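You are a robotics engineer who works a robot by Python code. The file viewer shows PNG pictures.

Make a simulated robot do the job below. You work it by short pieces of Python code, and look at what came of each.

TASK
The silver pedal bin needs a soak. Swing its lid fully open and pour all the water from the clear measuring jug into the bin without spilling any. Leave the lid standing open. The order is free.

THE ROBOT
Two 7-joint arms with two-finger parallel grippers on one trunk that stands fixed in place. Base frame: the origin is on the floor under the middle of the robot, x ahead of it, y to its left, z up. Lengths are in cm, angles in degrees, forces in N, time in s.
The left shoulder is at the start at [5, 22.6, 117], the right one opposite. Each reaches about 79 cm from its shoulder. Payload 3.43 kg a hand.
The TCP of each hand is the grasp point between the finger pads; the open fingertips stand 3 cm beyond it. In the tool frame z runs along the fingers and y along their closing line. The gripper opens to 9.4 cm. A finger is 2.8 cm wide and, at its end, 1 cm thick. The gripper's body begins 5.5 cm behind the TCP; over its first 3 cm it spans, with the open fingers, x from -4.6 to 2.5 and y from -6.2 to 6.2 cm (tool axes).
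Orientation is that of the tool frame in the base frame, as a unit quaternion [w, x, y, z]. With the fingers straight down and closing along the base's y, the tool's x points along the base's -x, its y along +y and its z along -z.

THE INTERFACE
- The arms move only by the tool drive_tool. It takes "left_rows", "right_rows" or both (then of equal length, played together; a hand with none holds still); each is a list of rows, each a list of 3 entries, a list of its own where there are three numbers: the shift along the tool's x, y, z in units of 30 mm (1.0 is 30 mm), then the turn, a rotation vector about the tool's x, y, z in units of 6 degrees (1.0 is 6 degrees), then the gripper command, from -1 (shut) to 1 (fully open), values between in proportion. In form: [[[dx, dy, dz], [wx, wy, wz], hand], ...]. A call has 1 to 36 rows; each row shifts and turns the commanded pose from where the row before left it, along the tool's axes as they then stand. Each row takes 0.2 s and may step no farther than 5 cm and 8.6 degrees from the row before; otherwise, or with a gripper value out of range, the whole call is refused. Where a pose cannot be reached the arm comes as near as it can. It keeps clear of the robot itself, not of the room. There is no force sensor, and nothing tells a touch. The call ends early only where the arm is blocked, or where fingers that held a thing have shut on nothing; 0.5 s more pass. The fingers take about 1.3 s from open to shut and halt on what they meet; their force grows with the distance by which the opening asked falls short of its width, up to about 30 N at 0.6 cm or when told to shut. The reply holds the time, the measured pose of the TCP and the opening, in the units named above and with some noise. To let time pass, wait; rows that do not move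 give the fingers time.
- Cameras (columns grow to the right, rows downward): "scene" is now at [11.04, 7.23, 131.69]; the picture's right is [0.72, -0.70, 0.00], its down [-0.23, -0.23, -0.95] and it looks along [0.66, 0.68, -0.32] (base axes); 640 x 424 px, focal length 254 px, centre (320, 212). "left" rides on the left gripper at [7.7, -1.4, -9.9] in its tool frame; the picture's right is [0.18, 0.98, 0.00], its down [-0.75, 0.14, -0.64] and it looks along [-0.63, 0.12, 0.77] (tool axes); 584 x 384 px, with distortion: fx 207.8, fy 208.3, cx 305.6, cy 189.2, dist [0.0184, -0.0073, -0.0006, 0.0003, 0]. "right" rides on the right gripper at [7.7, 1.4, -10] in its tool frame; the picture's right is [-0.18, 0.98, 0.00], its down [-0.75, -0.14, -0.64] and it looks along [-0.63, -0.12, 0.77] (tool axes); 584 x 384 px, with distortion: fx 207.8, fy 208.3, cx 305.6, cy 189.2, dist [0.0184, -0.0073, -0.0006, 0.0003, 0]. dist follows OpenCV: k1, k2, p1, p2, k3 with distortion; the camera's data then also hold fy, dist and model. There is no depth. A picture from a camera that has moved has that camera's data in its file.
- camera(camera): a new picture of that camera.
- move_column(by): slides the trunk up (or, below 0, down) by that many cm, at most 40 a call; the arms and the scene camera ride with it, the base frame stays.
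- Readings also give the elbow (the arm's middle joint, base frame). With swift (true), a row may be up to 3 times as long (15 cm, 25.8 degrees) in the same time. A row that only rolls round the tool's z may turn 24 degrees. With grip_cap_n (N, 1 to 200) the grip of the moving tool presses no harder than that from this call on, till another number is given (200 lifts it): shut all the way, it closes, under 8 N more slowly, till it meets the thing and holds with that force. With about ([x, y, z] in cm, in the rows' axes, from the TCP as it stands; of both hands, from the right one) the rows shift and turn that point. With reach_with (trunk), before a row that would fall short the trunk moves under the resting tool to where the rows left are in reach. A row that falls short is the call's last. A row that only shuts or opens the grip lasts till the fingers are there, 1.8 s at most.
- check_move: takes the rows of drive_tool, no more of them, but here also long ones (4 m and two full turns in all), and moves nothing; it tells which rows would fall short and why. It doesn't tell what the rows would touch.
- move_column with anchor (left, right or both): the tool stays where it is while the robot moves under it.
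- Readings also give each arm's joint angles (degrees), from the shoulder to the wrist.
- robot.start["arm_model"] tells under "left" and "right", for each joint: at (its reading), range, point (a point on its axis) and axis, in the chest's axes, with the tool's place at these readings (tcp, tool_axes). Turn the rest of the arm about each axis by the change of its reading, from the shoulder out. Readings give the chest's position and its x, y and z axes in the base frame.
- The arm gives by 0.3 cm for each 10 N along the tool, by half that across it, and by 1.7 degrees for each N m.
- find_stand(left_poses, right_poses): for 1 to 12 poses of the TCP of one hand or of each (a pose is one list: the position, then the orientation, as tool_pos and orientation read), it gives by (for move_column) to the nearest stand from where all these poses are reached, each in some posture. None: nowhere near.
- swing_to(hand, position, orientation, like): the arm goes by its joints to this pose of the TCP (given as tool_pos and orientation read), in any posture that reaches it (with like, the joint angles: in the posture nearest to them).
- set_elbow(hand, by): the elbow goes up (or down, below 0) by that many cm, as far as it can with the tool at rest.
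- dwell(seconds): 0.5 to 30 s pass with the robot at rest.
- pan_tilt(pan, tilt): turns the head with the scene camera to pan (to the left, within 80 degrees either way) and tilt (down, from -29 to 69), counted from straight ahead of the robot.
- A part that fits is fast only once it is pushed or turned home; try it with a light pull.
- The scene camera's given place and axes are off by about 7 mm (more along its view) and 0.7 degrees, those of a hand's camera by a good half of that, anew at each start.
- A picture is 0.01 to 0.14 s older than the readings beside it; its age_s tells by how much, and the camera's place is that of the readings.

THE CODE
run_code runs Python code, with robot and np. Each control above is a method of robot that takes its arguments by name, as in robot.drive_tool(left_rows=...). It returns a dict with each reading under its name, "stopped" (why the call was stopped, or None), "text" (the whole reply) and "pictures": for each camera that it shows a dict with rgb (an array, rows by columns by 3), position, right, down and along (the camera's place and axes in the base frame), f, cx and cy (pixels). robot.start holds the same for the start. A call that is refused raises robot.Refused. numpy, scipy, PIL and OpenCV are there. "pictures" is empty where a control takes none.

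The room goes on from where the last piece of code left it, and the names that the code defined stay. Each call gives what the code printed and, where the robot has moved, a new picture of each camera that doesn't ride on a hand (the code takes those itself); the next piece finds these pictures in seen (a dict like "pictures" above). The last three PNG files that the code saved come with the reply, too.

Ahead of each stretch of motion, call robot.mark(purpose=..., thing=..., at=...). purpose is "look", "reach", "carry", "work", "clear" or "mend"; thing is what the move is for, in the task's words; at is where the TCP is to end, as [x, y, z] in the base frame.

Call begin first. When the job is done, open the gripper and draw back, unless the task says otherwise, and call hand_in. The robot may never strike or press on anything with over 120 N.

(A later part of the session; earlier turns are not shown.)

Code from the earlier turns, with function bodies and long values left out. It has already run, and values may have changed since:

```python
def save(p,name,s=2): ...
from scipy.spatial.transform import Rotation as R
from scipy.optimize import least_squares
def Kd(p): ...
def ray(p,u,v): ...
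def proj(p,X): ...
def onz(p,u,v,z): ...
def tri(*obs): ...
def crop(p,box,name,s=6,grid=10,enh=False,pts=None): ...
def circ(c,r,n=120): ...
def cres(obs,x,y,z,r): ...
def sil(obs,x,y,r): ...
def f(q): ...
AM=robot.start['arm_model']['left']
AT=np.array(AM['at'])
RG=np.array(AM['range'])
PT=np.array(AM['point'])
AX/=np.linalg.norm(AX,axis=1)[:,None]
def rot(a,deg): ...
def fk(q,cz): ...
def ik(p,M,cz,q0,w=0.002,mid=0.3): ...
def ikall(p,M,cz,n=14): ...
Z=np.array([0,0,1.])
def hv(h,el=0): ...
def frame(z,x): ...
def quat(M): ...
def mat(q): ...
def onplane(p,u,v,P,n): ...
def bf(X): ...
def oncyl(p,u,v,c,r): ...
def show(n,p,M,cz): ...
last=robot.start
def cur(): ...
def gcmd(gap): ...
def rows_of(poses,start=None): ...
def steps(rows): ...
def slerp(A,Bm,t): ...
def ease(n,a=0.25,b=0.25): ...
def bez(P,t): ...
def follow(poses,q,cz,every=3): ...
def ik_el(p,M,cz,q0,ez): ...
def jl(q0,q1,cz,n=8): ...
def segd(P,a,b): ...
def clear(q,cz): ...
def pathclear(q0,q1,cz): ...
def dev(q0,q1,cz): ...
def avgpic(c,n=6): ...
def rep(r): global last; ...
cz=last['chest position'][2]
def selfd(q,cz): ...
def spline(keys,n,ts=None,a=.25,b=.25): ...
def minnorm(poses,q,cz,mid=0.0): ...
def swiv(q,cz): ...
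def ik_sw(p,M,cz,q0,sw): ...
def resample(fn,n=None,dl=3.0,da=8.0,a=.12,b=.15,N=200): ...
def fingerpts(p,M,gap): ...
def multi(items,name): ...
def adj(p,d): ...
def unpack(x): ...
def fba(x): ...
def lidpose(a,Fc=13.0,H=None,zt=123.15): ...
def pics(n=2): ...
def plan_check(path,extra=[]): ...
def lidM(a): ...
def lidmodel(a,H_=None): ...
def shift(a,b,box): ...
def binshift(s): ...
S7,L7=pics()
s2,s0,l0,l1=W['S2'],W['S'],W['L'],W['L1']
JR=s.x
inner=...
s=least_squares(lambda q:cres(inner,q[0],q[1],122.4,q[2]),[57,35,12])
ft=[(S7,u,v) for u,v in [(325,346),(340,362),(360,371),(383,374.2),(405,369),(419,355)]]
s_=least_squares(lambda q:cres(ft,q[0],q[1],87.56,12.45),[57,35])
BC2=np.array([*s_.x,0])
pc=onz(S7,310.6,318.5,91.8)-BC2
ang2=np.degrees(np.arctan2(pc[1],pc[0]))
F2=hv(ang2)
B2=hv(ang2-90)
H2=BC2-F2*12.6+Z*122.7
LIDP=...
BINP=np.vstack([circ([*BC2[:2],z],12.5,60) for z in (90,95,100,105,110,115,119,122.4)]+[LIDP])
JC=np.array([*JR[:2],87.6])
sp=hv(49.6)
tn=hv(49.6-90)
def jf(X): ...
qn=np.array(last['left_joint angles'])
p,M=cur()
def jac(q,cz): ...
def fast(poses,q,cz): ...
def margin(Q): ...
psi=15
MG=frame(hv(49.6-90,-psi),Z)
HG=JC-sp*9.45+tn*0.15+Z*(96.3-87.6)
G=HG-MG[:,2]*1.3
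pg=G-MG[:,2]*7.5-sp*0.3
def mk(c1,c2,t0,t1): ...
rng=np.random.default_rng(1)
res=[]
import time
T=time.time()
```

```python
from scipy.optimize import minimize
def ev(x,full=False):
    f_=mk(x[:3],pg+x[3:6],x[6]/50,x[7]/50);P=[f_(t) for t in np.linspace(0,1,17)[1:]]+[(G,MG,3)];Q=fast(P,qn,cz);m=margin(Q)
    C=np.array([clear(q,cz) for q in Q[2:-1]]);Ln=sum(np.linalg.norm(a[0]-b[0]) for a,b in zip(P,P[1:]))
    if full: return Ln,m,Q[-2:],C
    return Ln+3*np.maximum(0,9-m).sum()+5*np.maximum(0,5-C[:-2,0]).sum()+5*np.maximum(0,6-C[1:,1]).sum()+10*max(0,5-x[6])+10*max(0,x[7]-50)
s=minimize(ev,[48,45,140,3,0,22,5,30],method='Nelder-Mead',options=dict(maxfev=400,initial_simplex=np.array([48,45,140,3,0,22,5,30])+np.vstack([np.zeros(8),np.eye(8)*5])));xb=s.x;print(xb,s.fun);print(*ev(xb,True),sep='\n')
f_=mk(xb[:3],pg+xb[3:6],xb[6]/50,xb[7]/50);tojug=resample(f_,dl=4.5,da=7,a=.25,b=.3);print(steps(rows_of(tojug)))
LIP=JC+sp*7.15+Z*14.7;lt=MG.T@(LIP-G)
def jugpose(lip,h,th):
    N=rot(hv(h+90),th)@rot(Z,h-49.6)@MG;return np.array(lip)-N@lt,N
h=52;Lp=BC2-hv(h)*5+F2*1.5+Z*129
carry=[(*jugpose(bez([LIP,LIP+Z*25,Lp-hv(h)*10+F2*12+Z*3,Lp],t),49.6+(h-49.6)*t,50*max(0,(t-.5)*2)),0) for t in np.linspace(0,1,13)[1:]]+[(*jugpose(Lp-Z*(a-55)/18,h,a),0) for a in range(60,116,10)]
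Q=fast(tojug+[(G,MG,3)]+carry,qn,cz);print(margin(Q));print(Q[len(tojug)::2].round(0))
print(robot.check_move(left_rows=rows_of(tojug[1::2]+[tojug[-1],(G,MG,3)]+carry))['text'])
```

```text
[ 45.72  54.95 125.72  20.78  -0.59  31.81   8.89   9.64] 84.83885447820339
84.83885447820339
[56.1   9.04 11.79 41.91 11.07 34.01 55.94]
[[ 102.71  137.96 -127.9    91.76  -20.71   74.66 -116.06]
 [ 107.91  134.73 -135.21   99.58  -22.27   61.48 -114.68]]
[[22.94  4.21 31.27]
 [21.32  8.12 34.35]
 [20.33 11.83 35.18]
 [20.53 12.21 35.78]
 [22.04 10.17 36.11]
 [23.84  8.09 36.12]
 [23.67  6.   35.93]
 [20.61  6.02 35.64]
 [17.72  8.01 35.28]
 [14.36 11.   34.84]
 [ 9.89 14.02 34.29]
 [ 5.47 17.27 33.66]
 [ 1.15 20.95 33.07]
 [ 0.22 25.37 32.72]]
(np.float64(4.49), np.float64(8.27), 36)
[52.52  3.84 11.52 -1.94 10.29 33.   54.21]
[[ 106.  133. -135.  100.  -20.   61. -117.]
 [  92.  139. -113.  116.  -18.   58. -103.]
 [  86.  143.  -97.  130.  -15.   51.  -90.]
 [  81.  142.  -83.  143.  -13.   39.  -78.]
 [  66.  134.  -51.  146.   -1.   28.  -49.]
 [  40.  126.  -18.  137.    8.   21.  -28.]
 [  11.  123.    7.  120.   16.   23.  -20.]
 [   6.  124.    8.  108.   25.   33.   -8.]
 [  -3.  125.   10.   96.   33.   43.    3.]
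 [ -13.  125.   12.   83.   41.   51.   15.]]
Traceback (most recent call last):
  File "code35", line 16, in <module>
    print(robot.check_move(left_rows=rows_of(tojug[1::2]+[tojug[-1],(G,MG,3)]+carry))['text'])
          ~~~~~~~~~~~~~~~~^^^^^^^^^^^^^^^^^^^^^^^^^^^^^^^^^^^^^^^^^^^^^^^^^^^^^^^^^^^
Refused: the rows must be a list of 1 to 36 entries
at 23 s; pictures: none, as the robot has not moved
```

```python
ev2=lambda x:ev(np.r_[x,4.5,24])
x0=np.array([46,54,130,15,0,28.]);s=minimize(ev2,x0,method='Nelder-Mead',options=dict(maxfev=250,initial_simplex=x0+np.vstack([np.zeros(6),np.eye(6)*4])));xb=np.r_[s.x,4.5,24];print(xb,s.fun);print(*ev(xb,True),sep='\n')
f_=mk(xb[:3],pg+xb[3:6],xb[6]/50,xb[7]/50);tojug=resample(f_,dl=4.3,da=7,a=.25,b=.3);print(steps(rows_of(tojug)))
FING=lambda g:np.array([[x,s*(g/2+t),z] for x in(-1.4,0,1.4) for s in(-1,1) for t in(0,1) for z in(3,1.5,0,-2)]+[[-4.6,y,-5.5] for y in(-1.6,0,1.6)])
print('finger-lid',[round(float(np.linalg.norm((x[0]+FING(x[2])@x[1].T)[:,None]-BINP,axis=2).min()),1) for x in tojug])
JM=np.vstack([circ([*JC[:2],87.6+z],5+0.9*z/14.5,32) for z in np.linspace(0,14.5,10)]+[[LIP],[JC-sp*9.8+Z*z for z in(2.7,8,13)]]);JM=(JM-G)@MG
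def jugclear(p,M):
    P=p+JM@M.T;r=np.linalg.norm(P[:,:2]-BC2[:2],axis=1);d=np.hypot(np.maximum(np.abs(r-12.05)-.45,0),np.maximum(P[:,2]-122.4,0))
    return round(float(d.min()),1),round(float(np.linalg.norm(P[:,None]-LIDP,axis=2).min()),1)
h=45;Lp=BC2-hv(h)*5+F2*1.5+Z*130.5
def carryfn(t):
    s=np.clip((t-.45)/.55,0,1)
    return (*jugpose(bez([LIP,LIP+Z*22,[36,50,140],[47,38,137],Lp],t),49.6+(h-49.6)*t,55*s**1.3),0)
carry=resample(carryfn,dl=3,da=5,a=.3,b=.2);pour=[(*jugpose(Lp-Z*min(4.5,(a-55)/9),h,a),0) for a in range(60,116,5)]
Q=fast(tojug+[(G,MG,3)]+carry+pour,qn,cz);print(margin(Q));print(Q[len(tojug)::4].round(0));print([jugclear(*x[:2]) for x in carry+pour])
print(robot.check_move(left_rows=rows_of(tojug[2::3]+[tojug[-1],(G,MG,3)]+carry[2::3]+pour[1::2]))['text'])
```

```text
[ 44.32  59.72 125.94  26.22   0.96  31.42   4.5   24.  ] 91.24277252931614
86.24266953695498
[56.1   9.   11.8  34.78 11.11 35.4  56.  ]
[[ 102.77  138.   -127.88   91.76  -20.78   74.68 -116.  ]
 [ 107.97  134.77 -135.2    99.58  -22.35   61.5  -114.62]]
[[23.8   1.71 23.94]
 [21.83  6.   26.46]
 [21.21 11.08 31.55]
 [21.56 12.05 35.51]
 [22.16 10.36 36.14]
 [23.22  8.07 36.18]
 [23.36  6.13 36.1 ]
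 [20.53  6.   35.94]
 [17.36  7.71 35.69]
 [13.99 10.42 35.33]
 [ 9.85 13.3  34.83]
 [ 5.03 16.38 34.17]
 [ 1.05 20.24 33.4 ]
 [ 0.22 25.37 32.72]]
(np.float64(4.21), np.float64(6.67), 31)
finger-lid [1.3, 1.8, 2.1, 2.4, 0.8, 1.9, 3.6, 5.9, 8.0, 10.3, 12.5, 14.1, 13.0, 12.0, 9.5, 7.1, 6.4, 7.8, 9.7, 12.0, 14.2, 16.5, 18.5, 20.5, 22.0, 23.4, 24.6, 25.5, 26.2, 26.6, 26.7]
[43.01  6.35 11.84 14.38 10.3  35.28 56.2 ]
[[ 108.  135. -135.  100.  -23.   62. -114.]
 [ 105.  136. -130.  103.  -22.   62. -111.]
 [  96.  138. -114.  112.  -20.   62. -102.]
 [  88.  141.  -92.  122.  -16.   61.  -85.]
 [  81.  136.  -68.  129.  -10.   53.  -65.]
 [  64.  127.  -41.  128.   -4.   45.  -39.]
 [  38.  120.  -13.  121.    1.   39.  -20.]
 [  16.  120.    5.  113.   10.   38.  -13.]
 [   9.  120.    8.  109.   15.   40.  -10.]
 [  -1.  121.   12.   97.   24.   48.    0.]
 [ -13.  123.   15.   84.   33.   57.   11.]]
[(14.1, 43.8), (14.1, 43.5), (14.1, 43.2), (14.0, 42.7), (14.0, 42.0), (13.9, 41.3), (13.8, 40.5), (13.6, 39.5), (13.3, 38.5), (12.7, 37.4), (12.1, 36.3), (11.2, 35.2), (10.3, 34.0), (9.1, 32.5), (7.6, 30.7), (6.4, 28.9), (5.3, 27.2), (4.5, 25.4), (3.8, 23.6), (3.4, 21.8), (3.3, 19.9), (3.3, 18.1), (3.5, 16.3), (3.7, 14.6), (4.0, 13.1), (4.1, 11.8), (4.2, 10.7), (4.3, 10.0), (4.4, 9.4), (4.4, 9.1), (4.4, 9.0), (4.7, 9.0), (5.1, 8.9), (5.4, 8.9), (5.6, 8.8), (5.7, 8.8), (5.8, 8.9), (5.9, 8.8), (5.8, 8.7), (6.2, 8.6), (6.7, 8.5), (7.1, 8.5), (7.2, 8.4)]
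every row is in reach
at 23 s; pictures: scene
```

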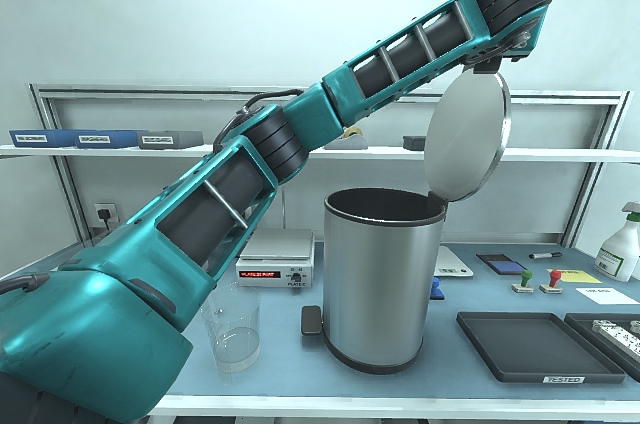

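```python
p,M=cur()
f0=mk(xb[:3],pg+xb[3:6]+[-2,0,0],0.11,0.5)
def f_(t):
    a,N,g=f0(t);return a+Z*4.5*(t/.09)*np.exp(1-t/.09)-sp*1.5*np.sin(np.pi*np.clip((t-.65)/.35,0,1))**2,N,g
tojug=resample(f_,dl=4.4,da=7.5,a=.22,b=.28);print(steps(rows_of(tojug)))
print('finger-lid',[round(float(np.linalg.norm((x[0]+FING(x[2])@x[1].T)[:,None]-BINP,axis=2).min()),1) for x in map(f_,np.linspace(0,.25,21))])
print('finger-jug',[round(float(np.linalg.norm((x[0]+FING(x[2])@x[1].T)[:,None]-(G+JM@MG.T),axis=2).min()),1) for x in tojug[-12:]])
Q=fast(tojug+[(G,MG,3)],qn,cz);print(margin(Q),np.min([clear(q,cz) for q in Q[6:-1]],0))
t=robot.check_move(left_rows=rows_of(tojug))['text'];print(t)
t2=robot.check_move(left_rows=rows_of(tojug[2::3]+[tojug[-1],(G,MG,3)]+carry[2::3]+pour[1::2]))['text'];print(t2)
```

```text
(np.float64(4.27), np.float64(6.96), 30)
finger-lid [1.0, 1.7, 2.6, 3.5, 3.7, 3.6, 3.5, 3.3, 3.2, 3.2, 3.3, 3.7, 3.8, 3.6, 3.7, 4.0, 4.5, 5.3, 6.1, 6.9, 7.7]
finger-jug [16.3, 13.3, 9.9, 6.8, 4.4, 1.9, 0.7, 0.8, 2.0, 2.7, 3.2, 3.3]
[51.93  7.56 12.26 35.41 10.5  35.37 58.33] [-0.82  3.56 23.92]
every row is in reach
every row is in reach
at 23 s; pictures: scene
```

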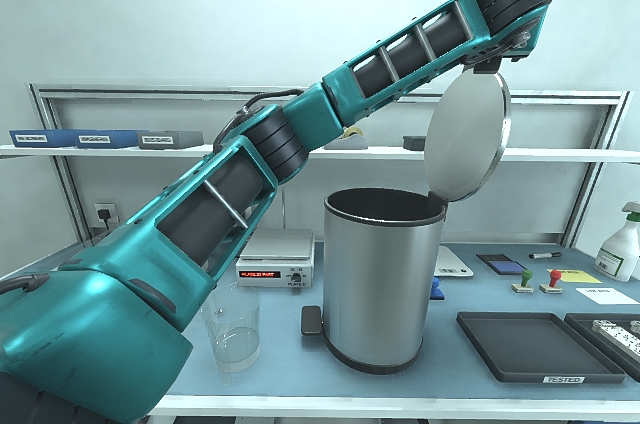

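```python
def f_(t):
    a,N,g=f0(t);u=np.clip((t-.55)/.45,0,1)
    return a+Z*4.5*(t/.09)*np.exp(1-t/.09)+(-sp*2.5-tn*5+Z*1)*u*u*(1-u)*6.75,N,g
tojug=resample(f_,dl=4.4,da=7.5,a=.22,b=.28);print(steps(rows_of(tojug)))
fj=[round(float(np.linalg.norm((x[0]+FING(x[2])@x[1].T)[:,None]-(G+JM@MG.T),axis=2).min()),1) for x in tojug[-12:]];print(fj)
Q=fast(tojug+[(G,MG,3)],qn,cz);print(margin(Q),np.min([clear(q,cz) for q in Q[6:-1]],0))
t=robot.check_move(left_rows=rows_of(tojug))['text'];print(t)
t2=robot.check_move(left_rows=rows_of(tojug[2::3]+[tojug[-1],(G,MG,3)]+carry[2::3]+pour[1::2]))['text'];print(t2)
if min(fj)>2.5 and 'every row' in t and 'every row' in t2:
    robot.mark(purpose='reach',thing='clear measuring jug',at=pg.tolist())
    rep(robot.drive_tool(left_rows=rows_of(tojug)))
    S8,L8=pics(4);save(L8,'left.png');crop(S8,(110,260,280,410),'a.png',6)
```

```text
(np.float64(4.36), np.float64(7.09), 30)
[17.3, 14.7, 12.4, 9.5, 6.3, 3.4, 2.3, 2.5, 2.8, 3.1, 3.3, 3.3]
[51.97  5.19 13.25 35.32 10.51 35.49 62.13] [-0.29  3.66 23.95]
every row is in reach
every row is in reach
at 23 s; pictures: scene
```

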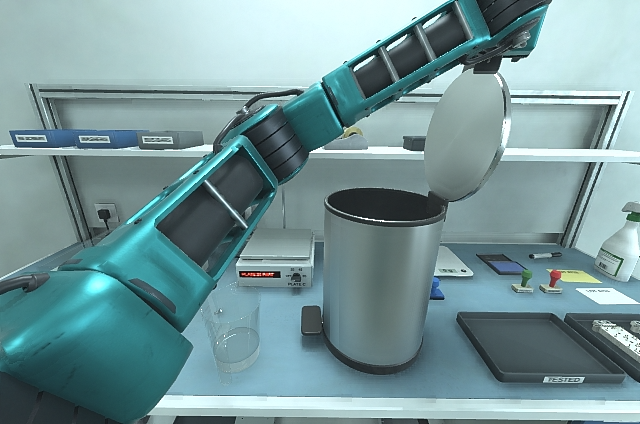

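```python
def f_(t):
    a,N,g=f0(t);u=np.clip((t-.55)/.45,0,1)
    return a+Z*4.5*(t/.09)*np.exp(1-t/.09)+(-sp*2.3-tn*6.8+Z*1)*u*u*(1-u)*6.75,N,g
tojug=resample(f_,dl=4.4,da=7.5,a=.22,b=.28);print(steps(rows_of(tojug)))
BODY=np.array([[x,y,z] for x in(-2.5,2.5) for y in(-6.2,6.2) for z in(-5.5,-10)])
fj=[round(float(np.linalg.norm((x[0]+np.vstack([FING(x[2]),BODY])@x[1].T)[:,None]-(G+JM@MG.T),axis=2).min()),1) for x in tojug[-14:]];print(fj)
t=robot.check_move(left_rows=rows_of(tojug))['text'];print(t)
t2=robot.check_move(left_rows=rows_of(tojug[2::3]+[tojug[-1],(G,MG,3)]+carry[2::3]+pour[1::2]))['text'];print(t2)
if min(fj)>2.2 and 'every row' in t and 'every row' in t2:
    robot.mark(purpose='reach',thing='clear measuring jug',at=pg.tolist())
    rep(robot.drive_tool(left_rows=rows_of(tojug)))
    S8,L8=pics(4);save(L8,'left.png');crop(S8,(110,260,280,410),'a.png',6)
```

```text
(np.float64(4.27), np.float64(6.96), 31)
[20.7, 18.7, 16.4, 14.3, 12.0, 8.8, 5.8, 3.6, 2.9, 2.9, 3.0, 3.2, 3.3, 3.3]
every row is in reach
every row is in reach
time_s: 30.0
left_tool_pos: [16.59, 50.28, 98.86]
left_orientation: [0.208, 0.746, -0.275, 0.57]
left_finger_gap: 2.85
left_joint angles: [101.5, 137.7, -127.3, 92.2, -20.1, 74.3, -116.4]
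left_elbow: [-15.89, 44.21, 118.21]
right_tool_pos: [48.33, -22.68, 120.3]
right_orientation: [0.0, 0.0, 1.0, 0.0]
right_finger_gap: 9.4
right_joint angles: [101.7, 42.3, -78.4, 87.4, -81.7, 109.7, -132.5]
right_elbow: [28.05, -42.03, 129.01]
left joints allow a turn about the tool's z of: [70.0, -340.0]
trunk travel left (down, up): [-26.6, 0.1]
chest position: [0.06, -0.03, 123.75]
chest axes: [[1.0, 0.0, 0.0], [0.0, 1.0, 0.0001], [0.0, -0.0001, 1.0]]
head pan, tilt: [45.7, 18.9]
at 30 s; pictures: scene, left.png, a.png
```

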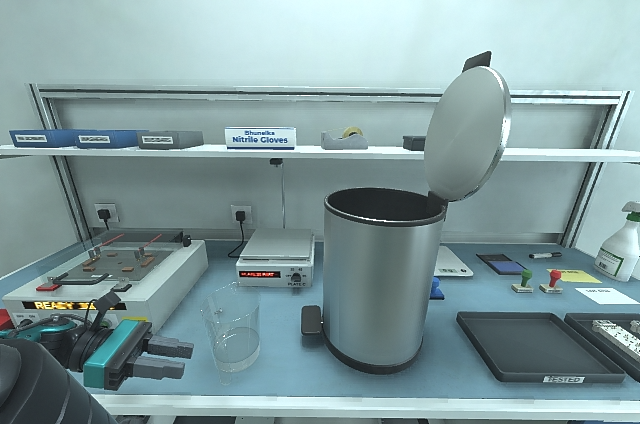

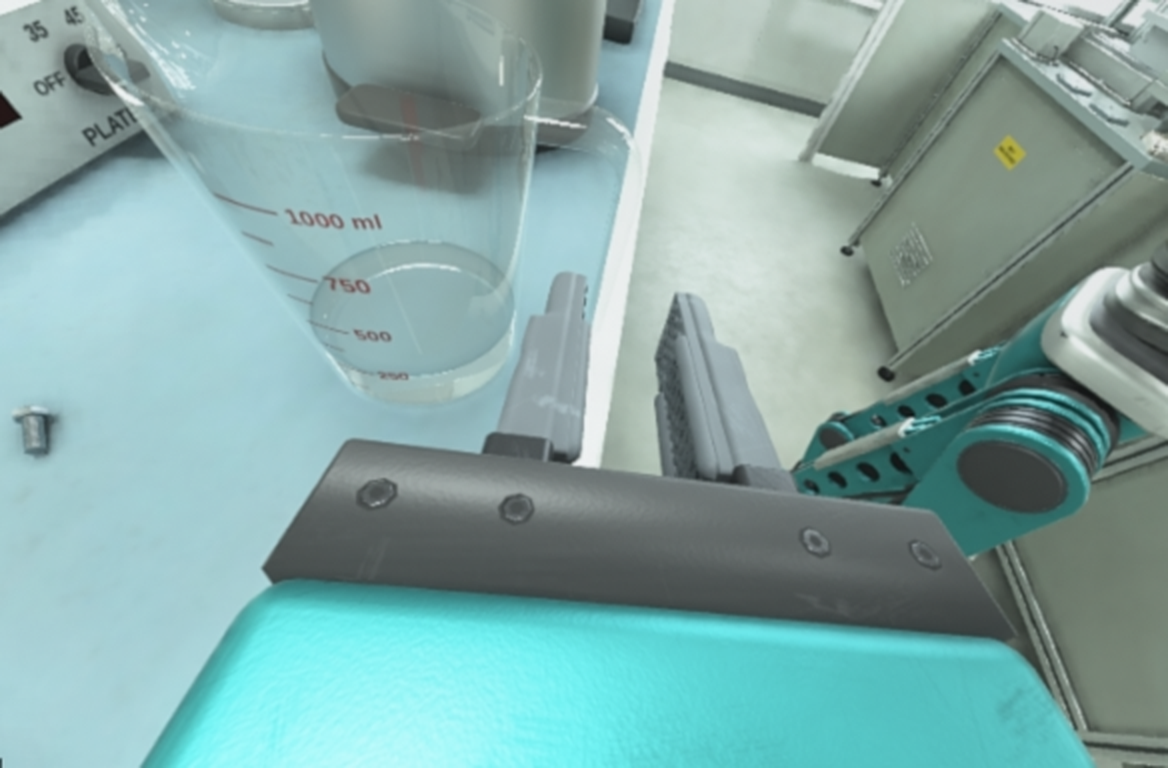

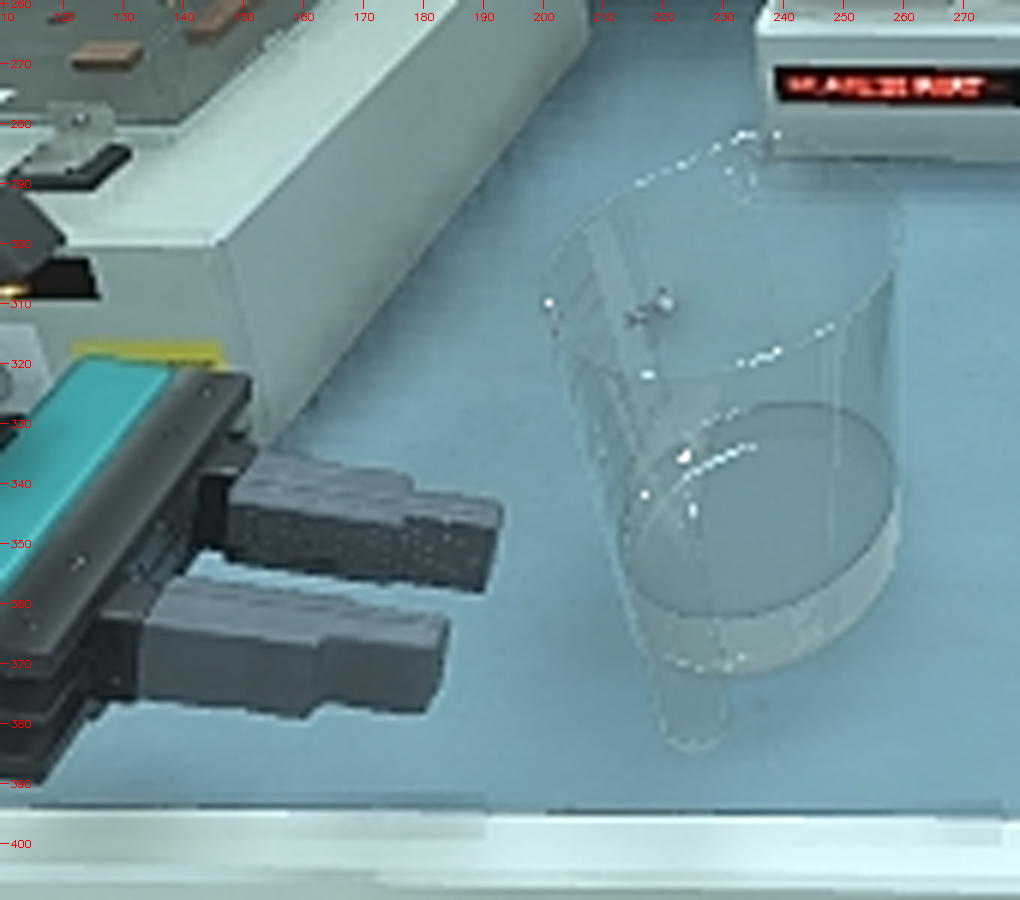

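```python
p8,M8=cur()
hp=np.array([JC-sp*9.45+tn*t_+Z*(z-87.6) for z in np.arange(90.3,100.4,1) for t_ in(-.95,1.25)])
multi([(L8,(240,30,360,220),6,dict(pts=np.vstack([hp,circ(JR[:3],JR[3]),fingerpts(p8,M8,3)]))),(L8,(270,30,345,220),6,dict(enh=(np.array([120,150,150]),np.array([245,250,250]))))],'a.png')
crop(S8,(150,300,260,400),'b.png',8,pts=np.vstack([hp,fingerpts(p8,M8,3)]))
```

```text
at 30 s; pictures: a.png, b.png
```

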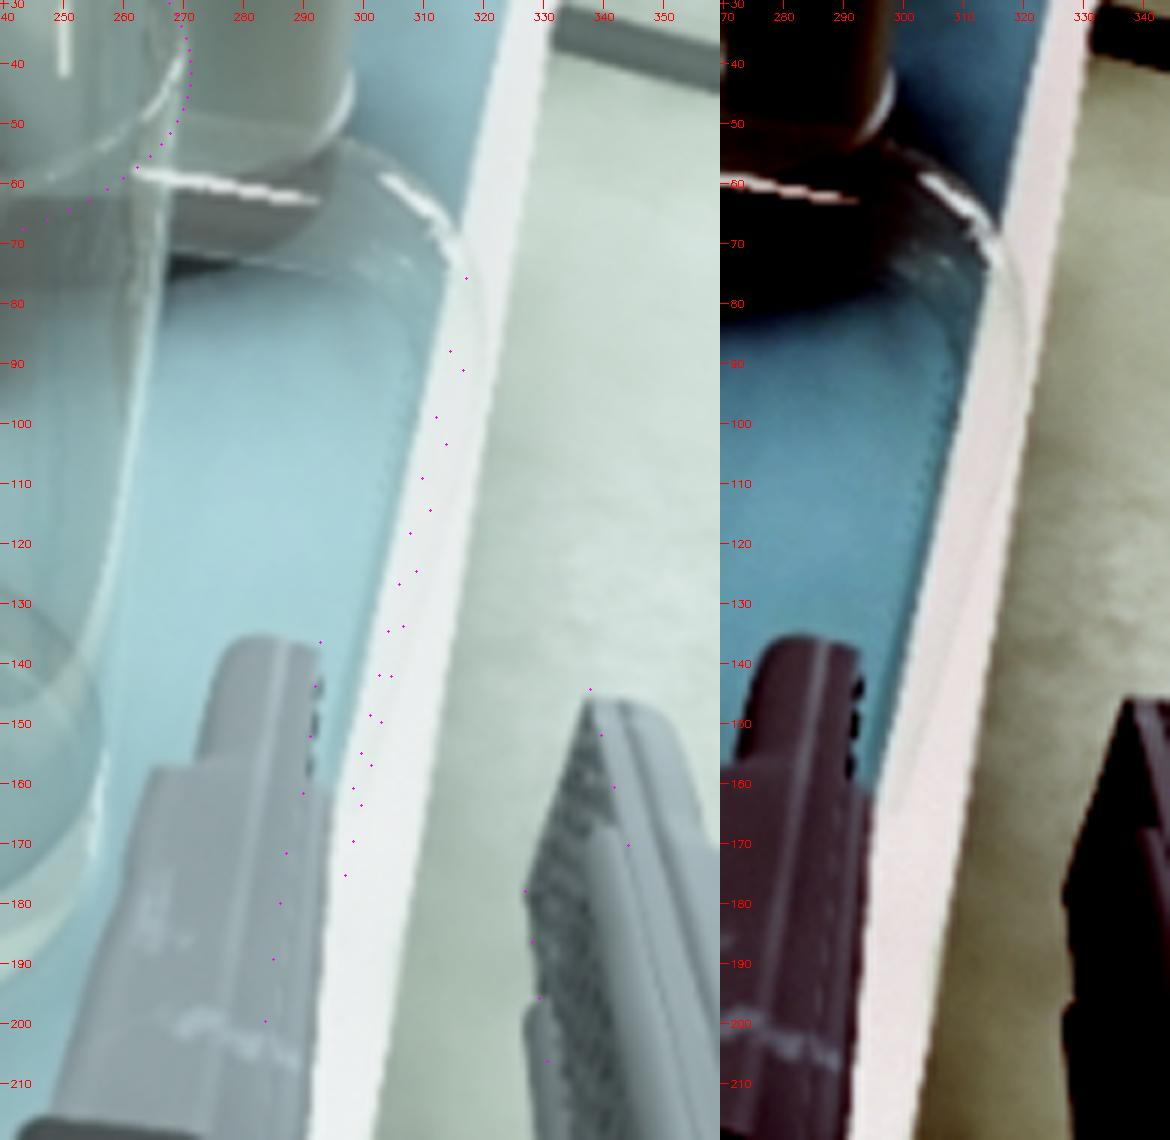

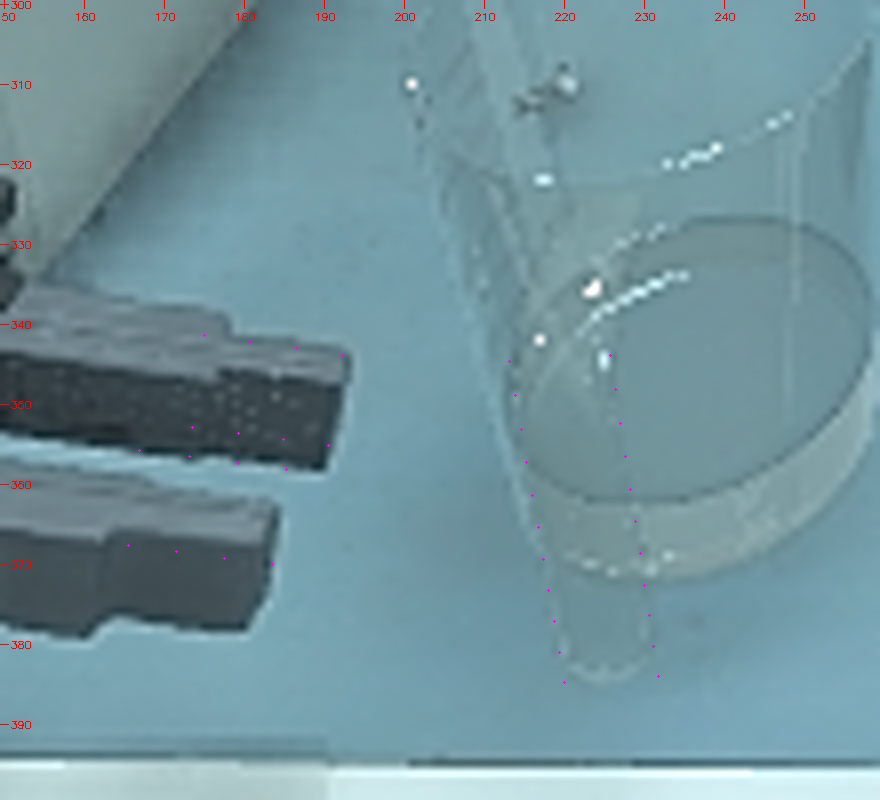

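```python
for u,v in [(307,98),(302,125),(298,145),(319.5,95),(313,122),(305,148),(264,95),(259,125)]: print(jf(onplane(L8,u,v,JC,tn)))
p,M=cur();HG=JC-sp*9.42+tn*0.15+Z*(96.4-87.6);G=HG-MG[:,2]*1.4;lt=MG.T@(LIP-G)
path=[(bez([p,G-MG[:,2]*3-sp*0.2,G],t),slerp(M,MG,min(1,2*t)),2.3) for t in ease(8,.25,.5)]+[(G,MG,0)]
robot.mark(purpose='reach',thing='clear measuring jug',at=G.tolist())
rep(robot.drive_tool(left_rows=rows_of(path)))
S9,L9=pics(3);p9,M9=cur();save(L9,'left.png');crop(S9,(130,260,300,410),'a.png',6)
```

```text
[-8.91 -0.   99.06]
[-8.94 -0.   96.41]
[-8.94  0.   93.94]
[-9.83 -0.   99.52]
[-9.85  0.   96.94]
[-9.7 -0.  93.7]
[-5.49 -0.   98.59]
[-5.07 -0.   95.54]
time_s: 32.6
left_tool_pos: [22.28, 45.71, 96.64]
left_orientation: [0.21, 0.743, -0.275, 0.573]
left_finger_gap: 1.18
left_joint angles: [107.0, 134.3, -135.1, 99.7, -21.2, 61.3, -115.5]
left_elbow: [-13.89, 45.13, 116.57]
right_tool_pos: [48.33, -22.66, 120.32]
right_orientation: [0.0, 0.0, 1.0, 0.0]
right_finger_gap: 9.4
right_joint angles: [101.7, 42.3, -78.4, 87.4, -81.7, 109.7, -132.5]
right_elbow: [28.05, -42.03, 129.01]
left joints allow a turn about the tool's z of: [70.0, -340.0]
trunk travel left (down, up): [-26.6, 0.1]
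chest position: [0.07, -0.01, 123.76]
chest axes: [[1.0, 0.0, -0.0001], [0.0, 1.0, -0.0001], [0.0001, 0.0001, 1.0]]
head pan, tilt: [45.7, 18.9]
at 33 s; pictures: scene, left.png, a.png
```

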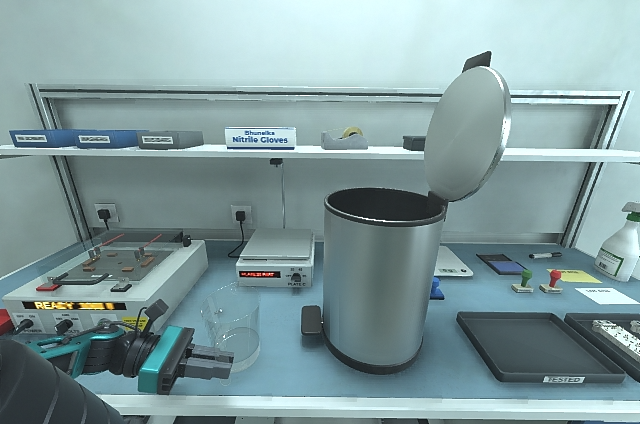

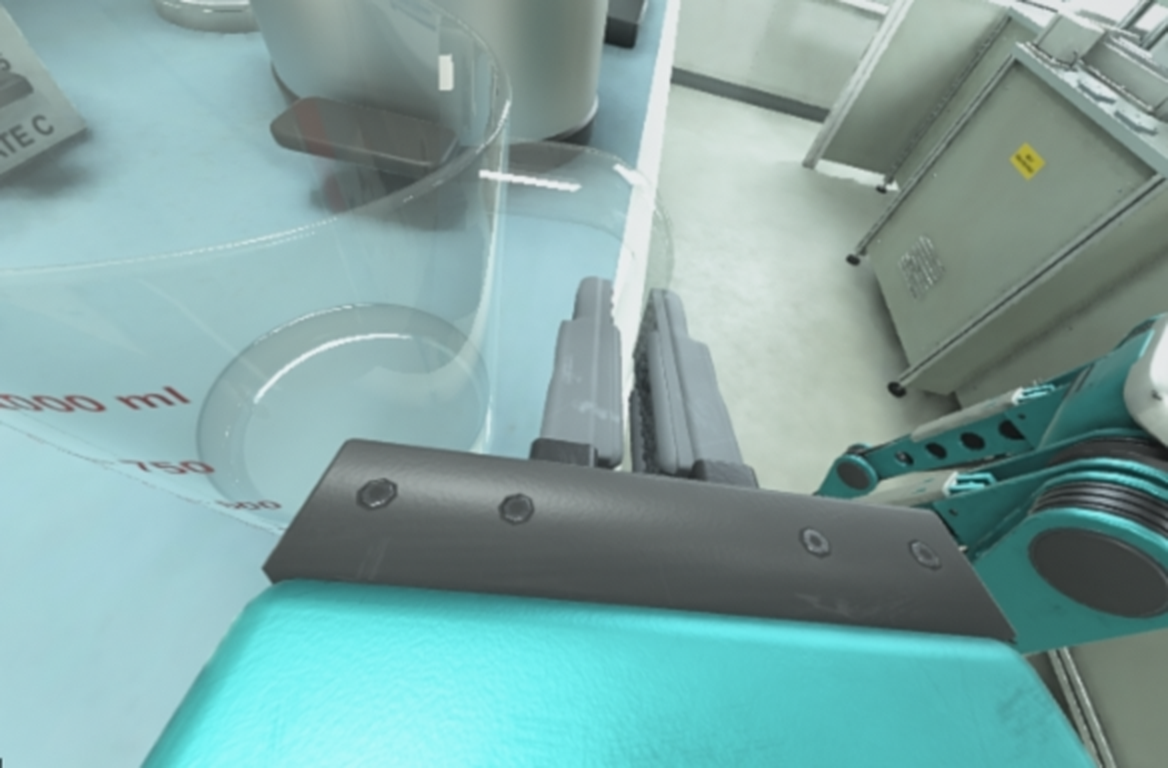

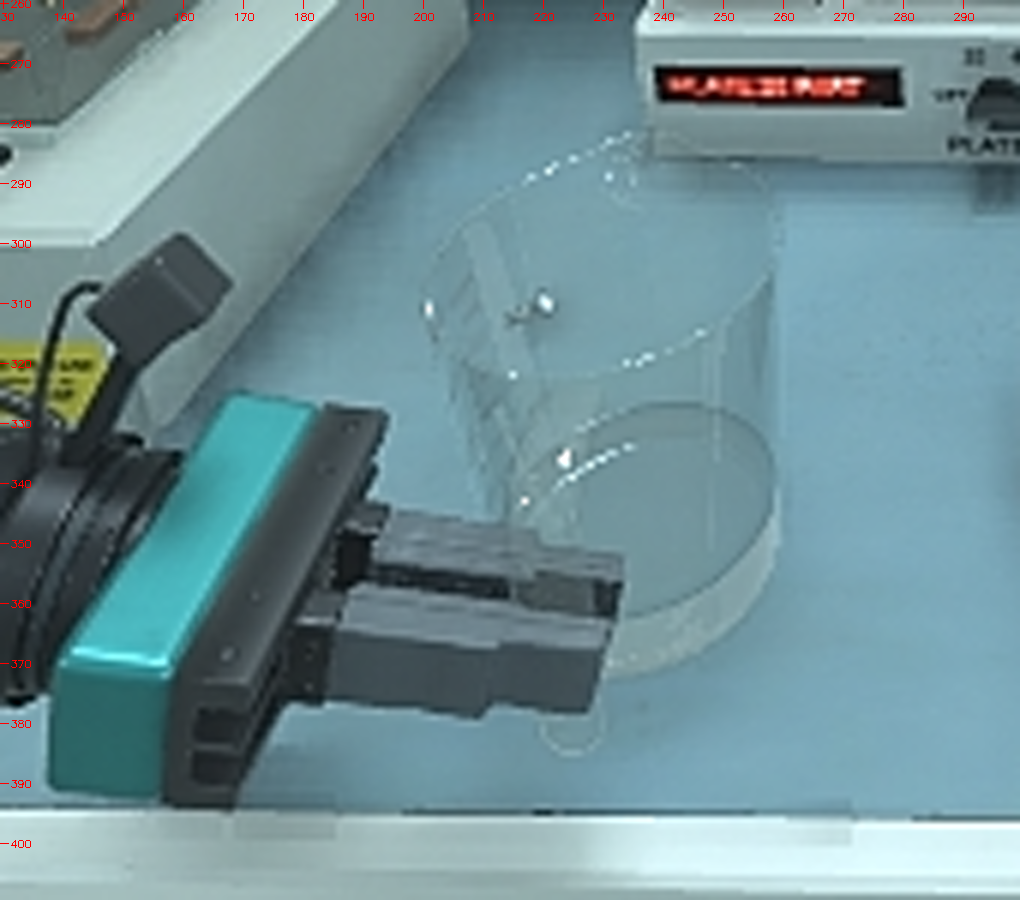

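```python
p,M=cur();G0,MG0=p.copy(),M.copy()
path=[(p+Z*6*t,M,0) for t in ease(6,.45,.35)]
robot.mark(purpose='carry',thing='clear measuring jug',at=path[-1][0].tolist())
rep(robot.drive_tool(left_rows=rows_of(path)))
S10,L10=pics(3);save(L10,'left.png');crop(S10,(120,240,290,400),'a.png',6)
```

```text
time_s: 34.1
left_tool_pos: [22.26, 45.69, 102.64]
left_orientation: [0.216, 0.746, -0.271, 0.569]
left_finger_gap: 0.95
left_joint angles: [98.5, 136.1, -122.4, 107.0, -19.7, 61.5, -107.8]
left_elbow: [-15.31, 45.19, 119.54]
right_tool_pos: [48.35, -22.64, 120.32]
right_orientation: [0.0, 0.0, 1.0, 0.0]
right_finger_gap: 9.4
right_joint angles: [101.7, 42.3, -78.4, 87.4, -81.7, 109.7, -132.5]
right_elbow: [28.05, -42.03, 129.01]
left joints allow a turn about the tool's z of: [80.0, -340.0]
trunk travel left (down, up): [-26.6, 0.1]
chest position: [0.08, 0.0, 123.75]
chest axes: [[1.0, 0.0, -0.0002], [0.0, 1.0, -0.0003], [0.0002, 0.0003, 1.0]]
head pan, tilt: [45.7, 18.9]
at 34 s; pictures: scene, left.png, a.png
```

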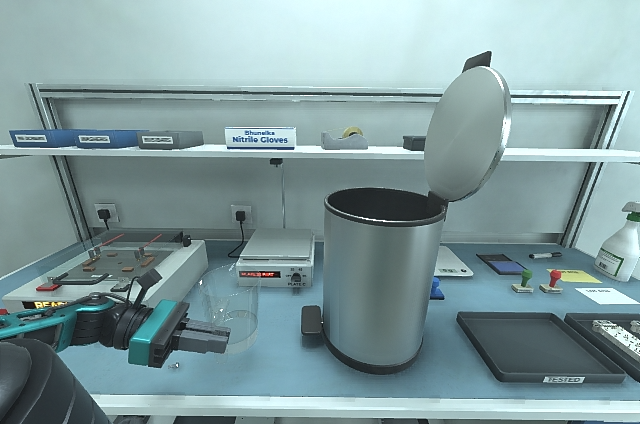

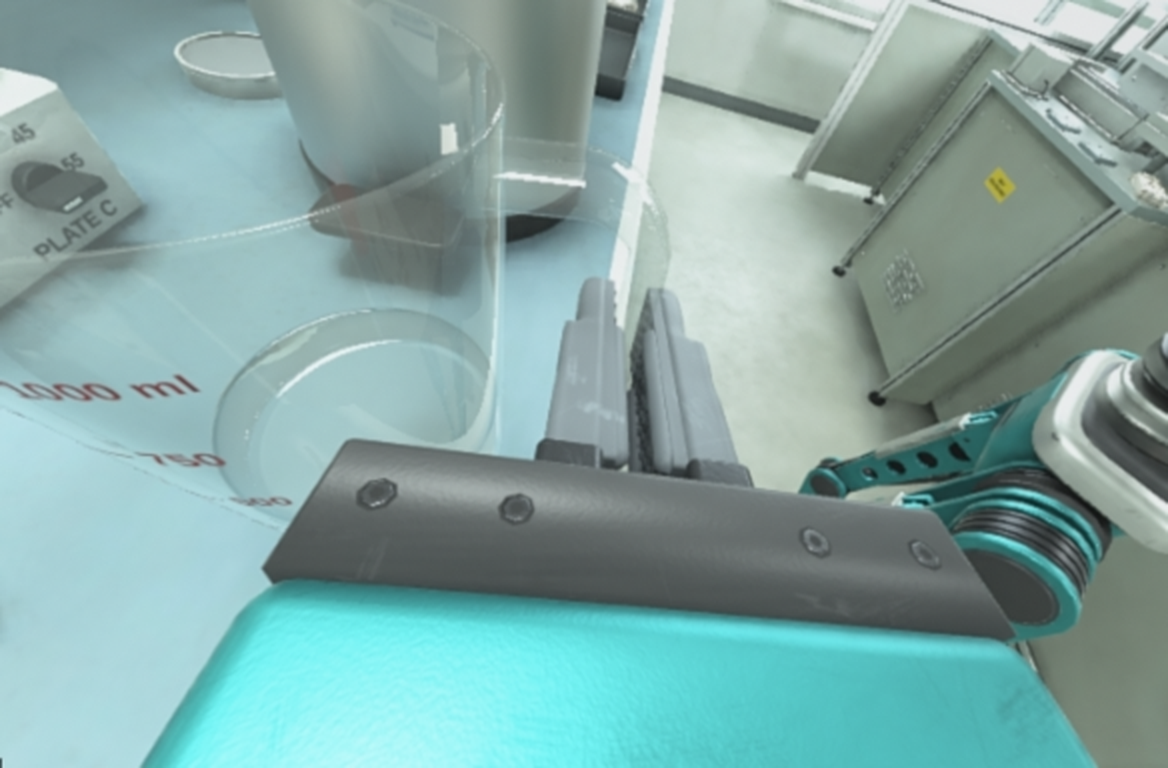

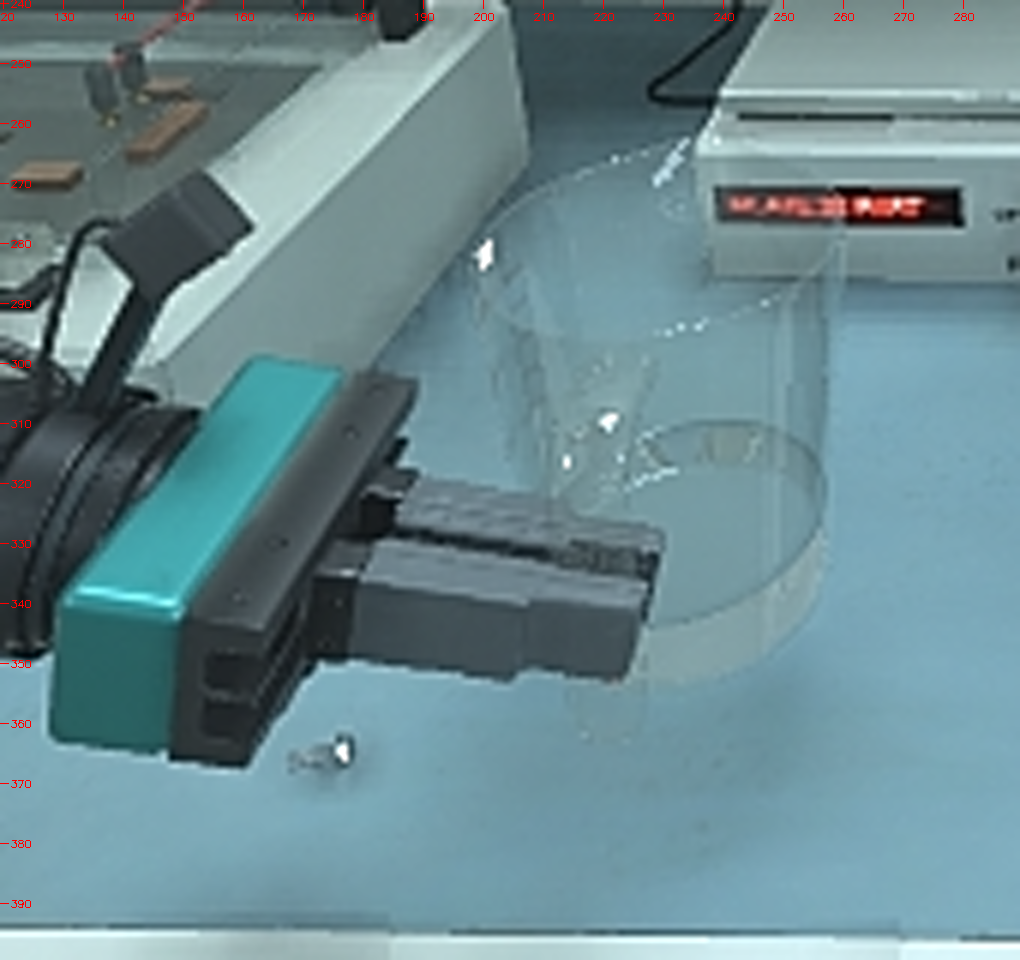

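```python
def onwall(p,u,v,near=True):
    o,d=ray(p,u,v);r=5.6
    for _ in range(5):
        w=o[:2]-JC[:2];a=d[:2]@d[:2];b=w@d[:2];t=(-b+(-1 if near else 1)*np.sqrt(b*b-a*(w@w-r*r)))/a;X=o+t*d;r=5+0.87*(X[2]-87.6)/14.5
    return X
marks=[((92,197.5),(97,191.5),True),((19.5,202.5),(28,196),True),((101,234),(107,230),True),((132,252),(139,250),True),((157,57),(171,97),False)][:4]
MK=np.array([onwall(L9,*a,n) for a,b,n in marks]);MKt=(MK-p9)@M9;HGt=M9.T@(HG-p9)
RIMt=(circ(JR[:3],JR[3],360)-p9)@M9
def fitjug(Lx,Sx,mk,rimL,rimS):
    p,M=cur()
    def T(P,x): return p+((P-HGt)@R.from_rotvec(np.radians(x[:3])).as_matrix().T+HGt+x[3:])@M.T
    def f(x):
        r=list((proj(Lx,T(MKt,x))-mk).ravel()/1.5)+list(x[3:]/.12)
        for cam,pts in((Lx,rimL),(Sx,rimS)):
            U=proj(cam,T(RIMt,x))
            for uv in pts:
                i=np.argmin(np.linalg.norm(U-uv,axis=1));t=U[(i+1)%360]-U[i-1];t/=np.linalg.norm(t);e=U[i]-uv;r.append((e[0]*t[1]-e[1]*t[0])/(2 if cam is Lx else .8))
        return r
    s=least_squares(f,np.zeros(6));return s.x,np.abs(s.fun).max()
x,e=fitjug(L10,S10,[m[1] for m in marks],[(75,123),(150,108),(215,85),(245,62),(251,48),(240,25)],[(199.5,285),(203,275),(214,268.5),(205,293),(220,296.5),(236,293.5),(250,288),(260,277)]);print(x,e)
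RJ=R.from_rotvec(np.radians(x[:3])).as_matrix()
def inhand(P): return ((np.atleast_2d(P)-p9)@M9-HGt)@RJ.T+HGt+x[3:]
lt=inhand(LIP)[0];MU=M9@RJ.T   # hand orientation with the jug upright, spout at 49.6 deg
JM=inhand(np.vstack([circ([*JC[:2],87.6+z],5+0.9*z/14.5,32) for z in np.linspace(0,14.5,10)]+[[LIP],[JC-sp*9.8+Z*z for z in(2.7,8,13)]]))
def jugpose(lip,h,th):
    N=rot(hv(h+90),th)@rot(Z,h-49.6)@MU;return np.array(lip)-N@lt,N
p,M=cur();lip0=p+M@lt;print(lip0,lt)
h=45;Lp=BC2-hv(h)*4.5+F2*1.2+Z*130
def carryfn(t):
    s=np.clip((t-.42)/.58,0,1);lip=bez([lip0,lip0+Z*18,[36,50,141],[47,38,137.5],Lp],t)
    N=jugpose(lip,49.6+(h-49.6)*t,52*s**1.3)[1]@slerp(MU.T@M,np.eye(3),min(1,t/.6));return lip-N@lt,N,0
carry=resample(carryfn,dl=2.8,da=4.5,a=.25,b=.25)
pour=[(*jugpose(Lp-Z*min(4.5,(a-52)/8),h,a),0) for a in range(60,121,10)]
Q=fast(carry+pour,last['left_joint angles'],cz);print(steps(rows_of(carry)),margin(Q),Q[-1]);print([jugclear(*x_[:2]) for x_ in carry+pour])
print(robot.check_move(left_rows=rows_of(carry+pour))['text'])
```

```text
[-0.81 -2.85 -2.95  0.28  0.13  0.04] 2.8843361640208536
[ 34.4   57.51 107.37] [  5.2 -16.8   0.2]
(np.float64(2.76), np.float64(4.27), 30) [ 41.74   6.03  24.71  14.1  121.55  52.    64.36] [-24.26 127.22  15.08  70.5   42.45  62.66  22.74]
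[(13.6, 41.1), (13.6, 40.9), (13.6, 40.6), (13.6, 40.1), (13.5, 39.6), (13.4, 38.9), (13.1, 38.1), (12.6, 37.2), (12.0, 36.2), (11.4, 35.3), (10.5, 34.1), (9.4, 32.7), (8.0, 31.0), (6.9, 29.3), (5.8, 27.6), (4.9, 25.8), (4.1, 24.0), (3.7, 22.2), (3.4, 20.4), (3.3, 18.6), (3.2, 16.8), (3.2, 15.1), (3.2, 13.4), (3.4, 12.1), (3.3, 11.0), (3.2, 10.1), (3.2, 9.5), (3.1, 9.0), (3.1, 8.8), (3.1, 8.7), (3.6, 8.6), (4.2, 8.5), (4.4, 8.5), (4.8, 8.5), (5.9, 8.2), (6.8, 8.1), (7.5, 8.0)]
Traceback (most recent call last):
  File "code43", line 36, in <module>
    print(robot.check_move(left_rows=rows_of(carry+pour))['text'])
          ~~~~~~~~~~~~~~~~^^^^^^^^^^^^^^^^^^^^^^^^^^^^^^^
Refused: the rows must be a list of 1 to 36 entries
at 34 s; pictures: none, as the robot has not moved
```

```python
t=robot.check_move(left_rows=rows_of(carry+pour[::2]))['text'];print(t)
if 'every row' in t:
    robot.mark(purpose='carry',thing='clear measuring jug',at=carry[-1][0].tolist())
    rep(robot.drive_tool(left_rows=rows_of(carry)))
def view(tag=''):
    Sx,Lx=pics(2);p,M=cur();P=np.vstack([p+JM[-36:-3]@M.T,p+JM[:32]@M.T,circ([*BC2[:2],122.4],11.6,60)])
    crop(Lx,(0,0,584,384),'left.png',2,grid=0,pts=P);crop(Sx,(300,70,500,260),'a.png',5,pts=P)
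    up=M@MU.T@Z;l=p+M@lt;print('tilt',np.degrees(np.arccos(up[2])),'lip',l,'r',np.linalg.norm((l-BC2)[:2]));return Sx,Lx
S11,L11=view()
```

```text
every row is in reach
time_s: 40.6
left_tool_pos: [41.17, 23.02, 139.27]
left_orientation: [0.51, 0.754, -0.034, 0.412]
left_finger_gap: 0.95
left_joint angles: [16.0, 119.1, 3.3, 117.0, 11.2, 31.2, -19.3]
left_elbow: [2.99, 48.94, 138.67]
right_tool_pos: [48.34, -22.65, 120.31]
right_orientation: [0.0, 0.0, 1.0, 0.0]
right_finger_gap: 9.4
right_joint angles: [101.7, 42.3, -78.4, 87.5, -81.7, 109.7, -132.5]
right_elbow: [28.05, -42.03, 129.01]
left joints allow a turn about the tool's z of: [190.0, -230.0]
trunk travel left (down, up): [-26.6, 0.1]
chest position: [0.08, -0.01, 123.76]
chest axes: [[1.0, 0.0, -0.0002], [0.0, 1.0, -0.0001], [0.0002, 0.0001, 1.0]]
head pan, tilt: [45.7, 18.9]
tilt 51.0853624714287 lip [ 52.63  32.8  130.2 ] r 4.951581984424907
at 41 s; pictures: scene, left.png, a.png
```

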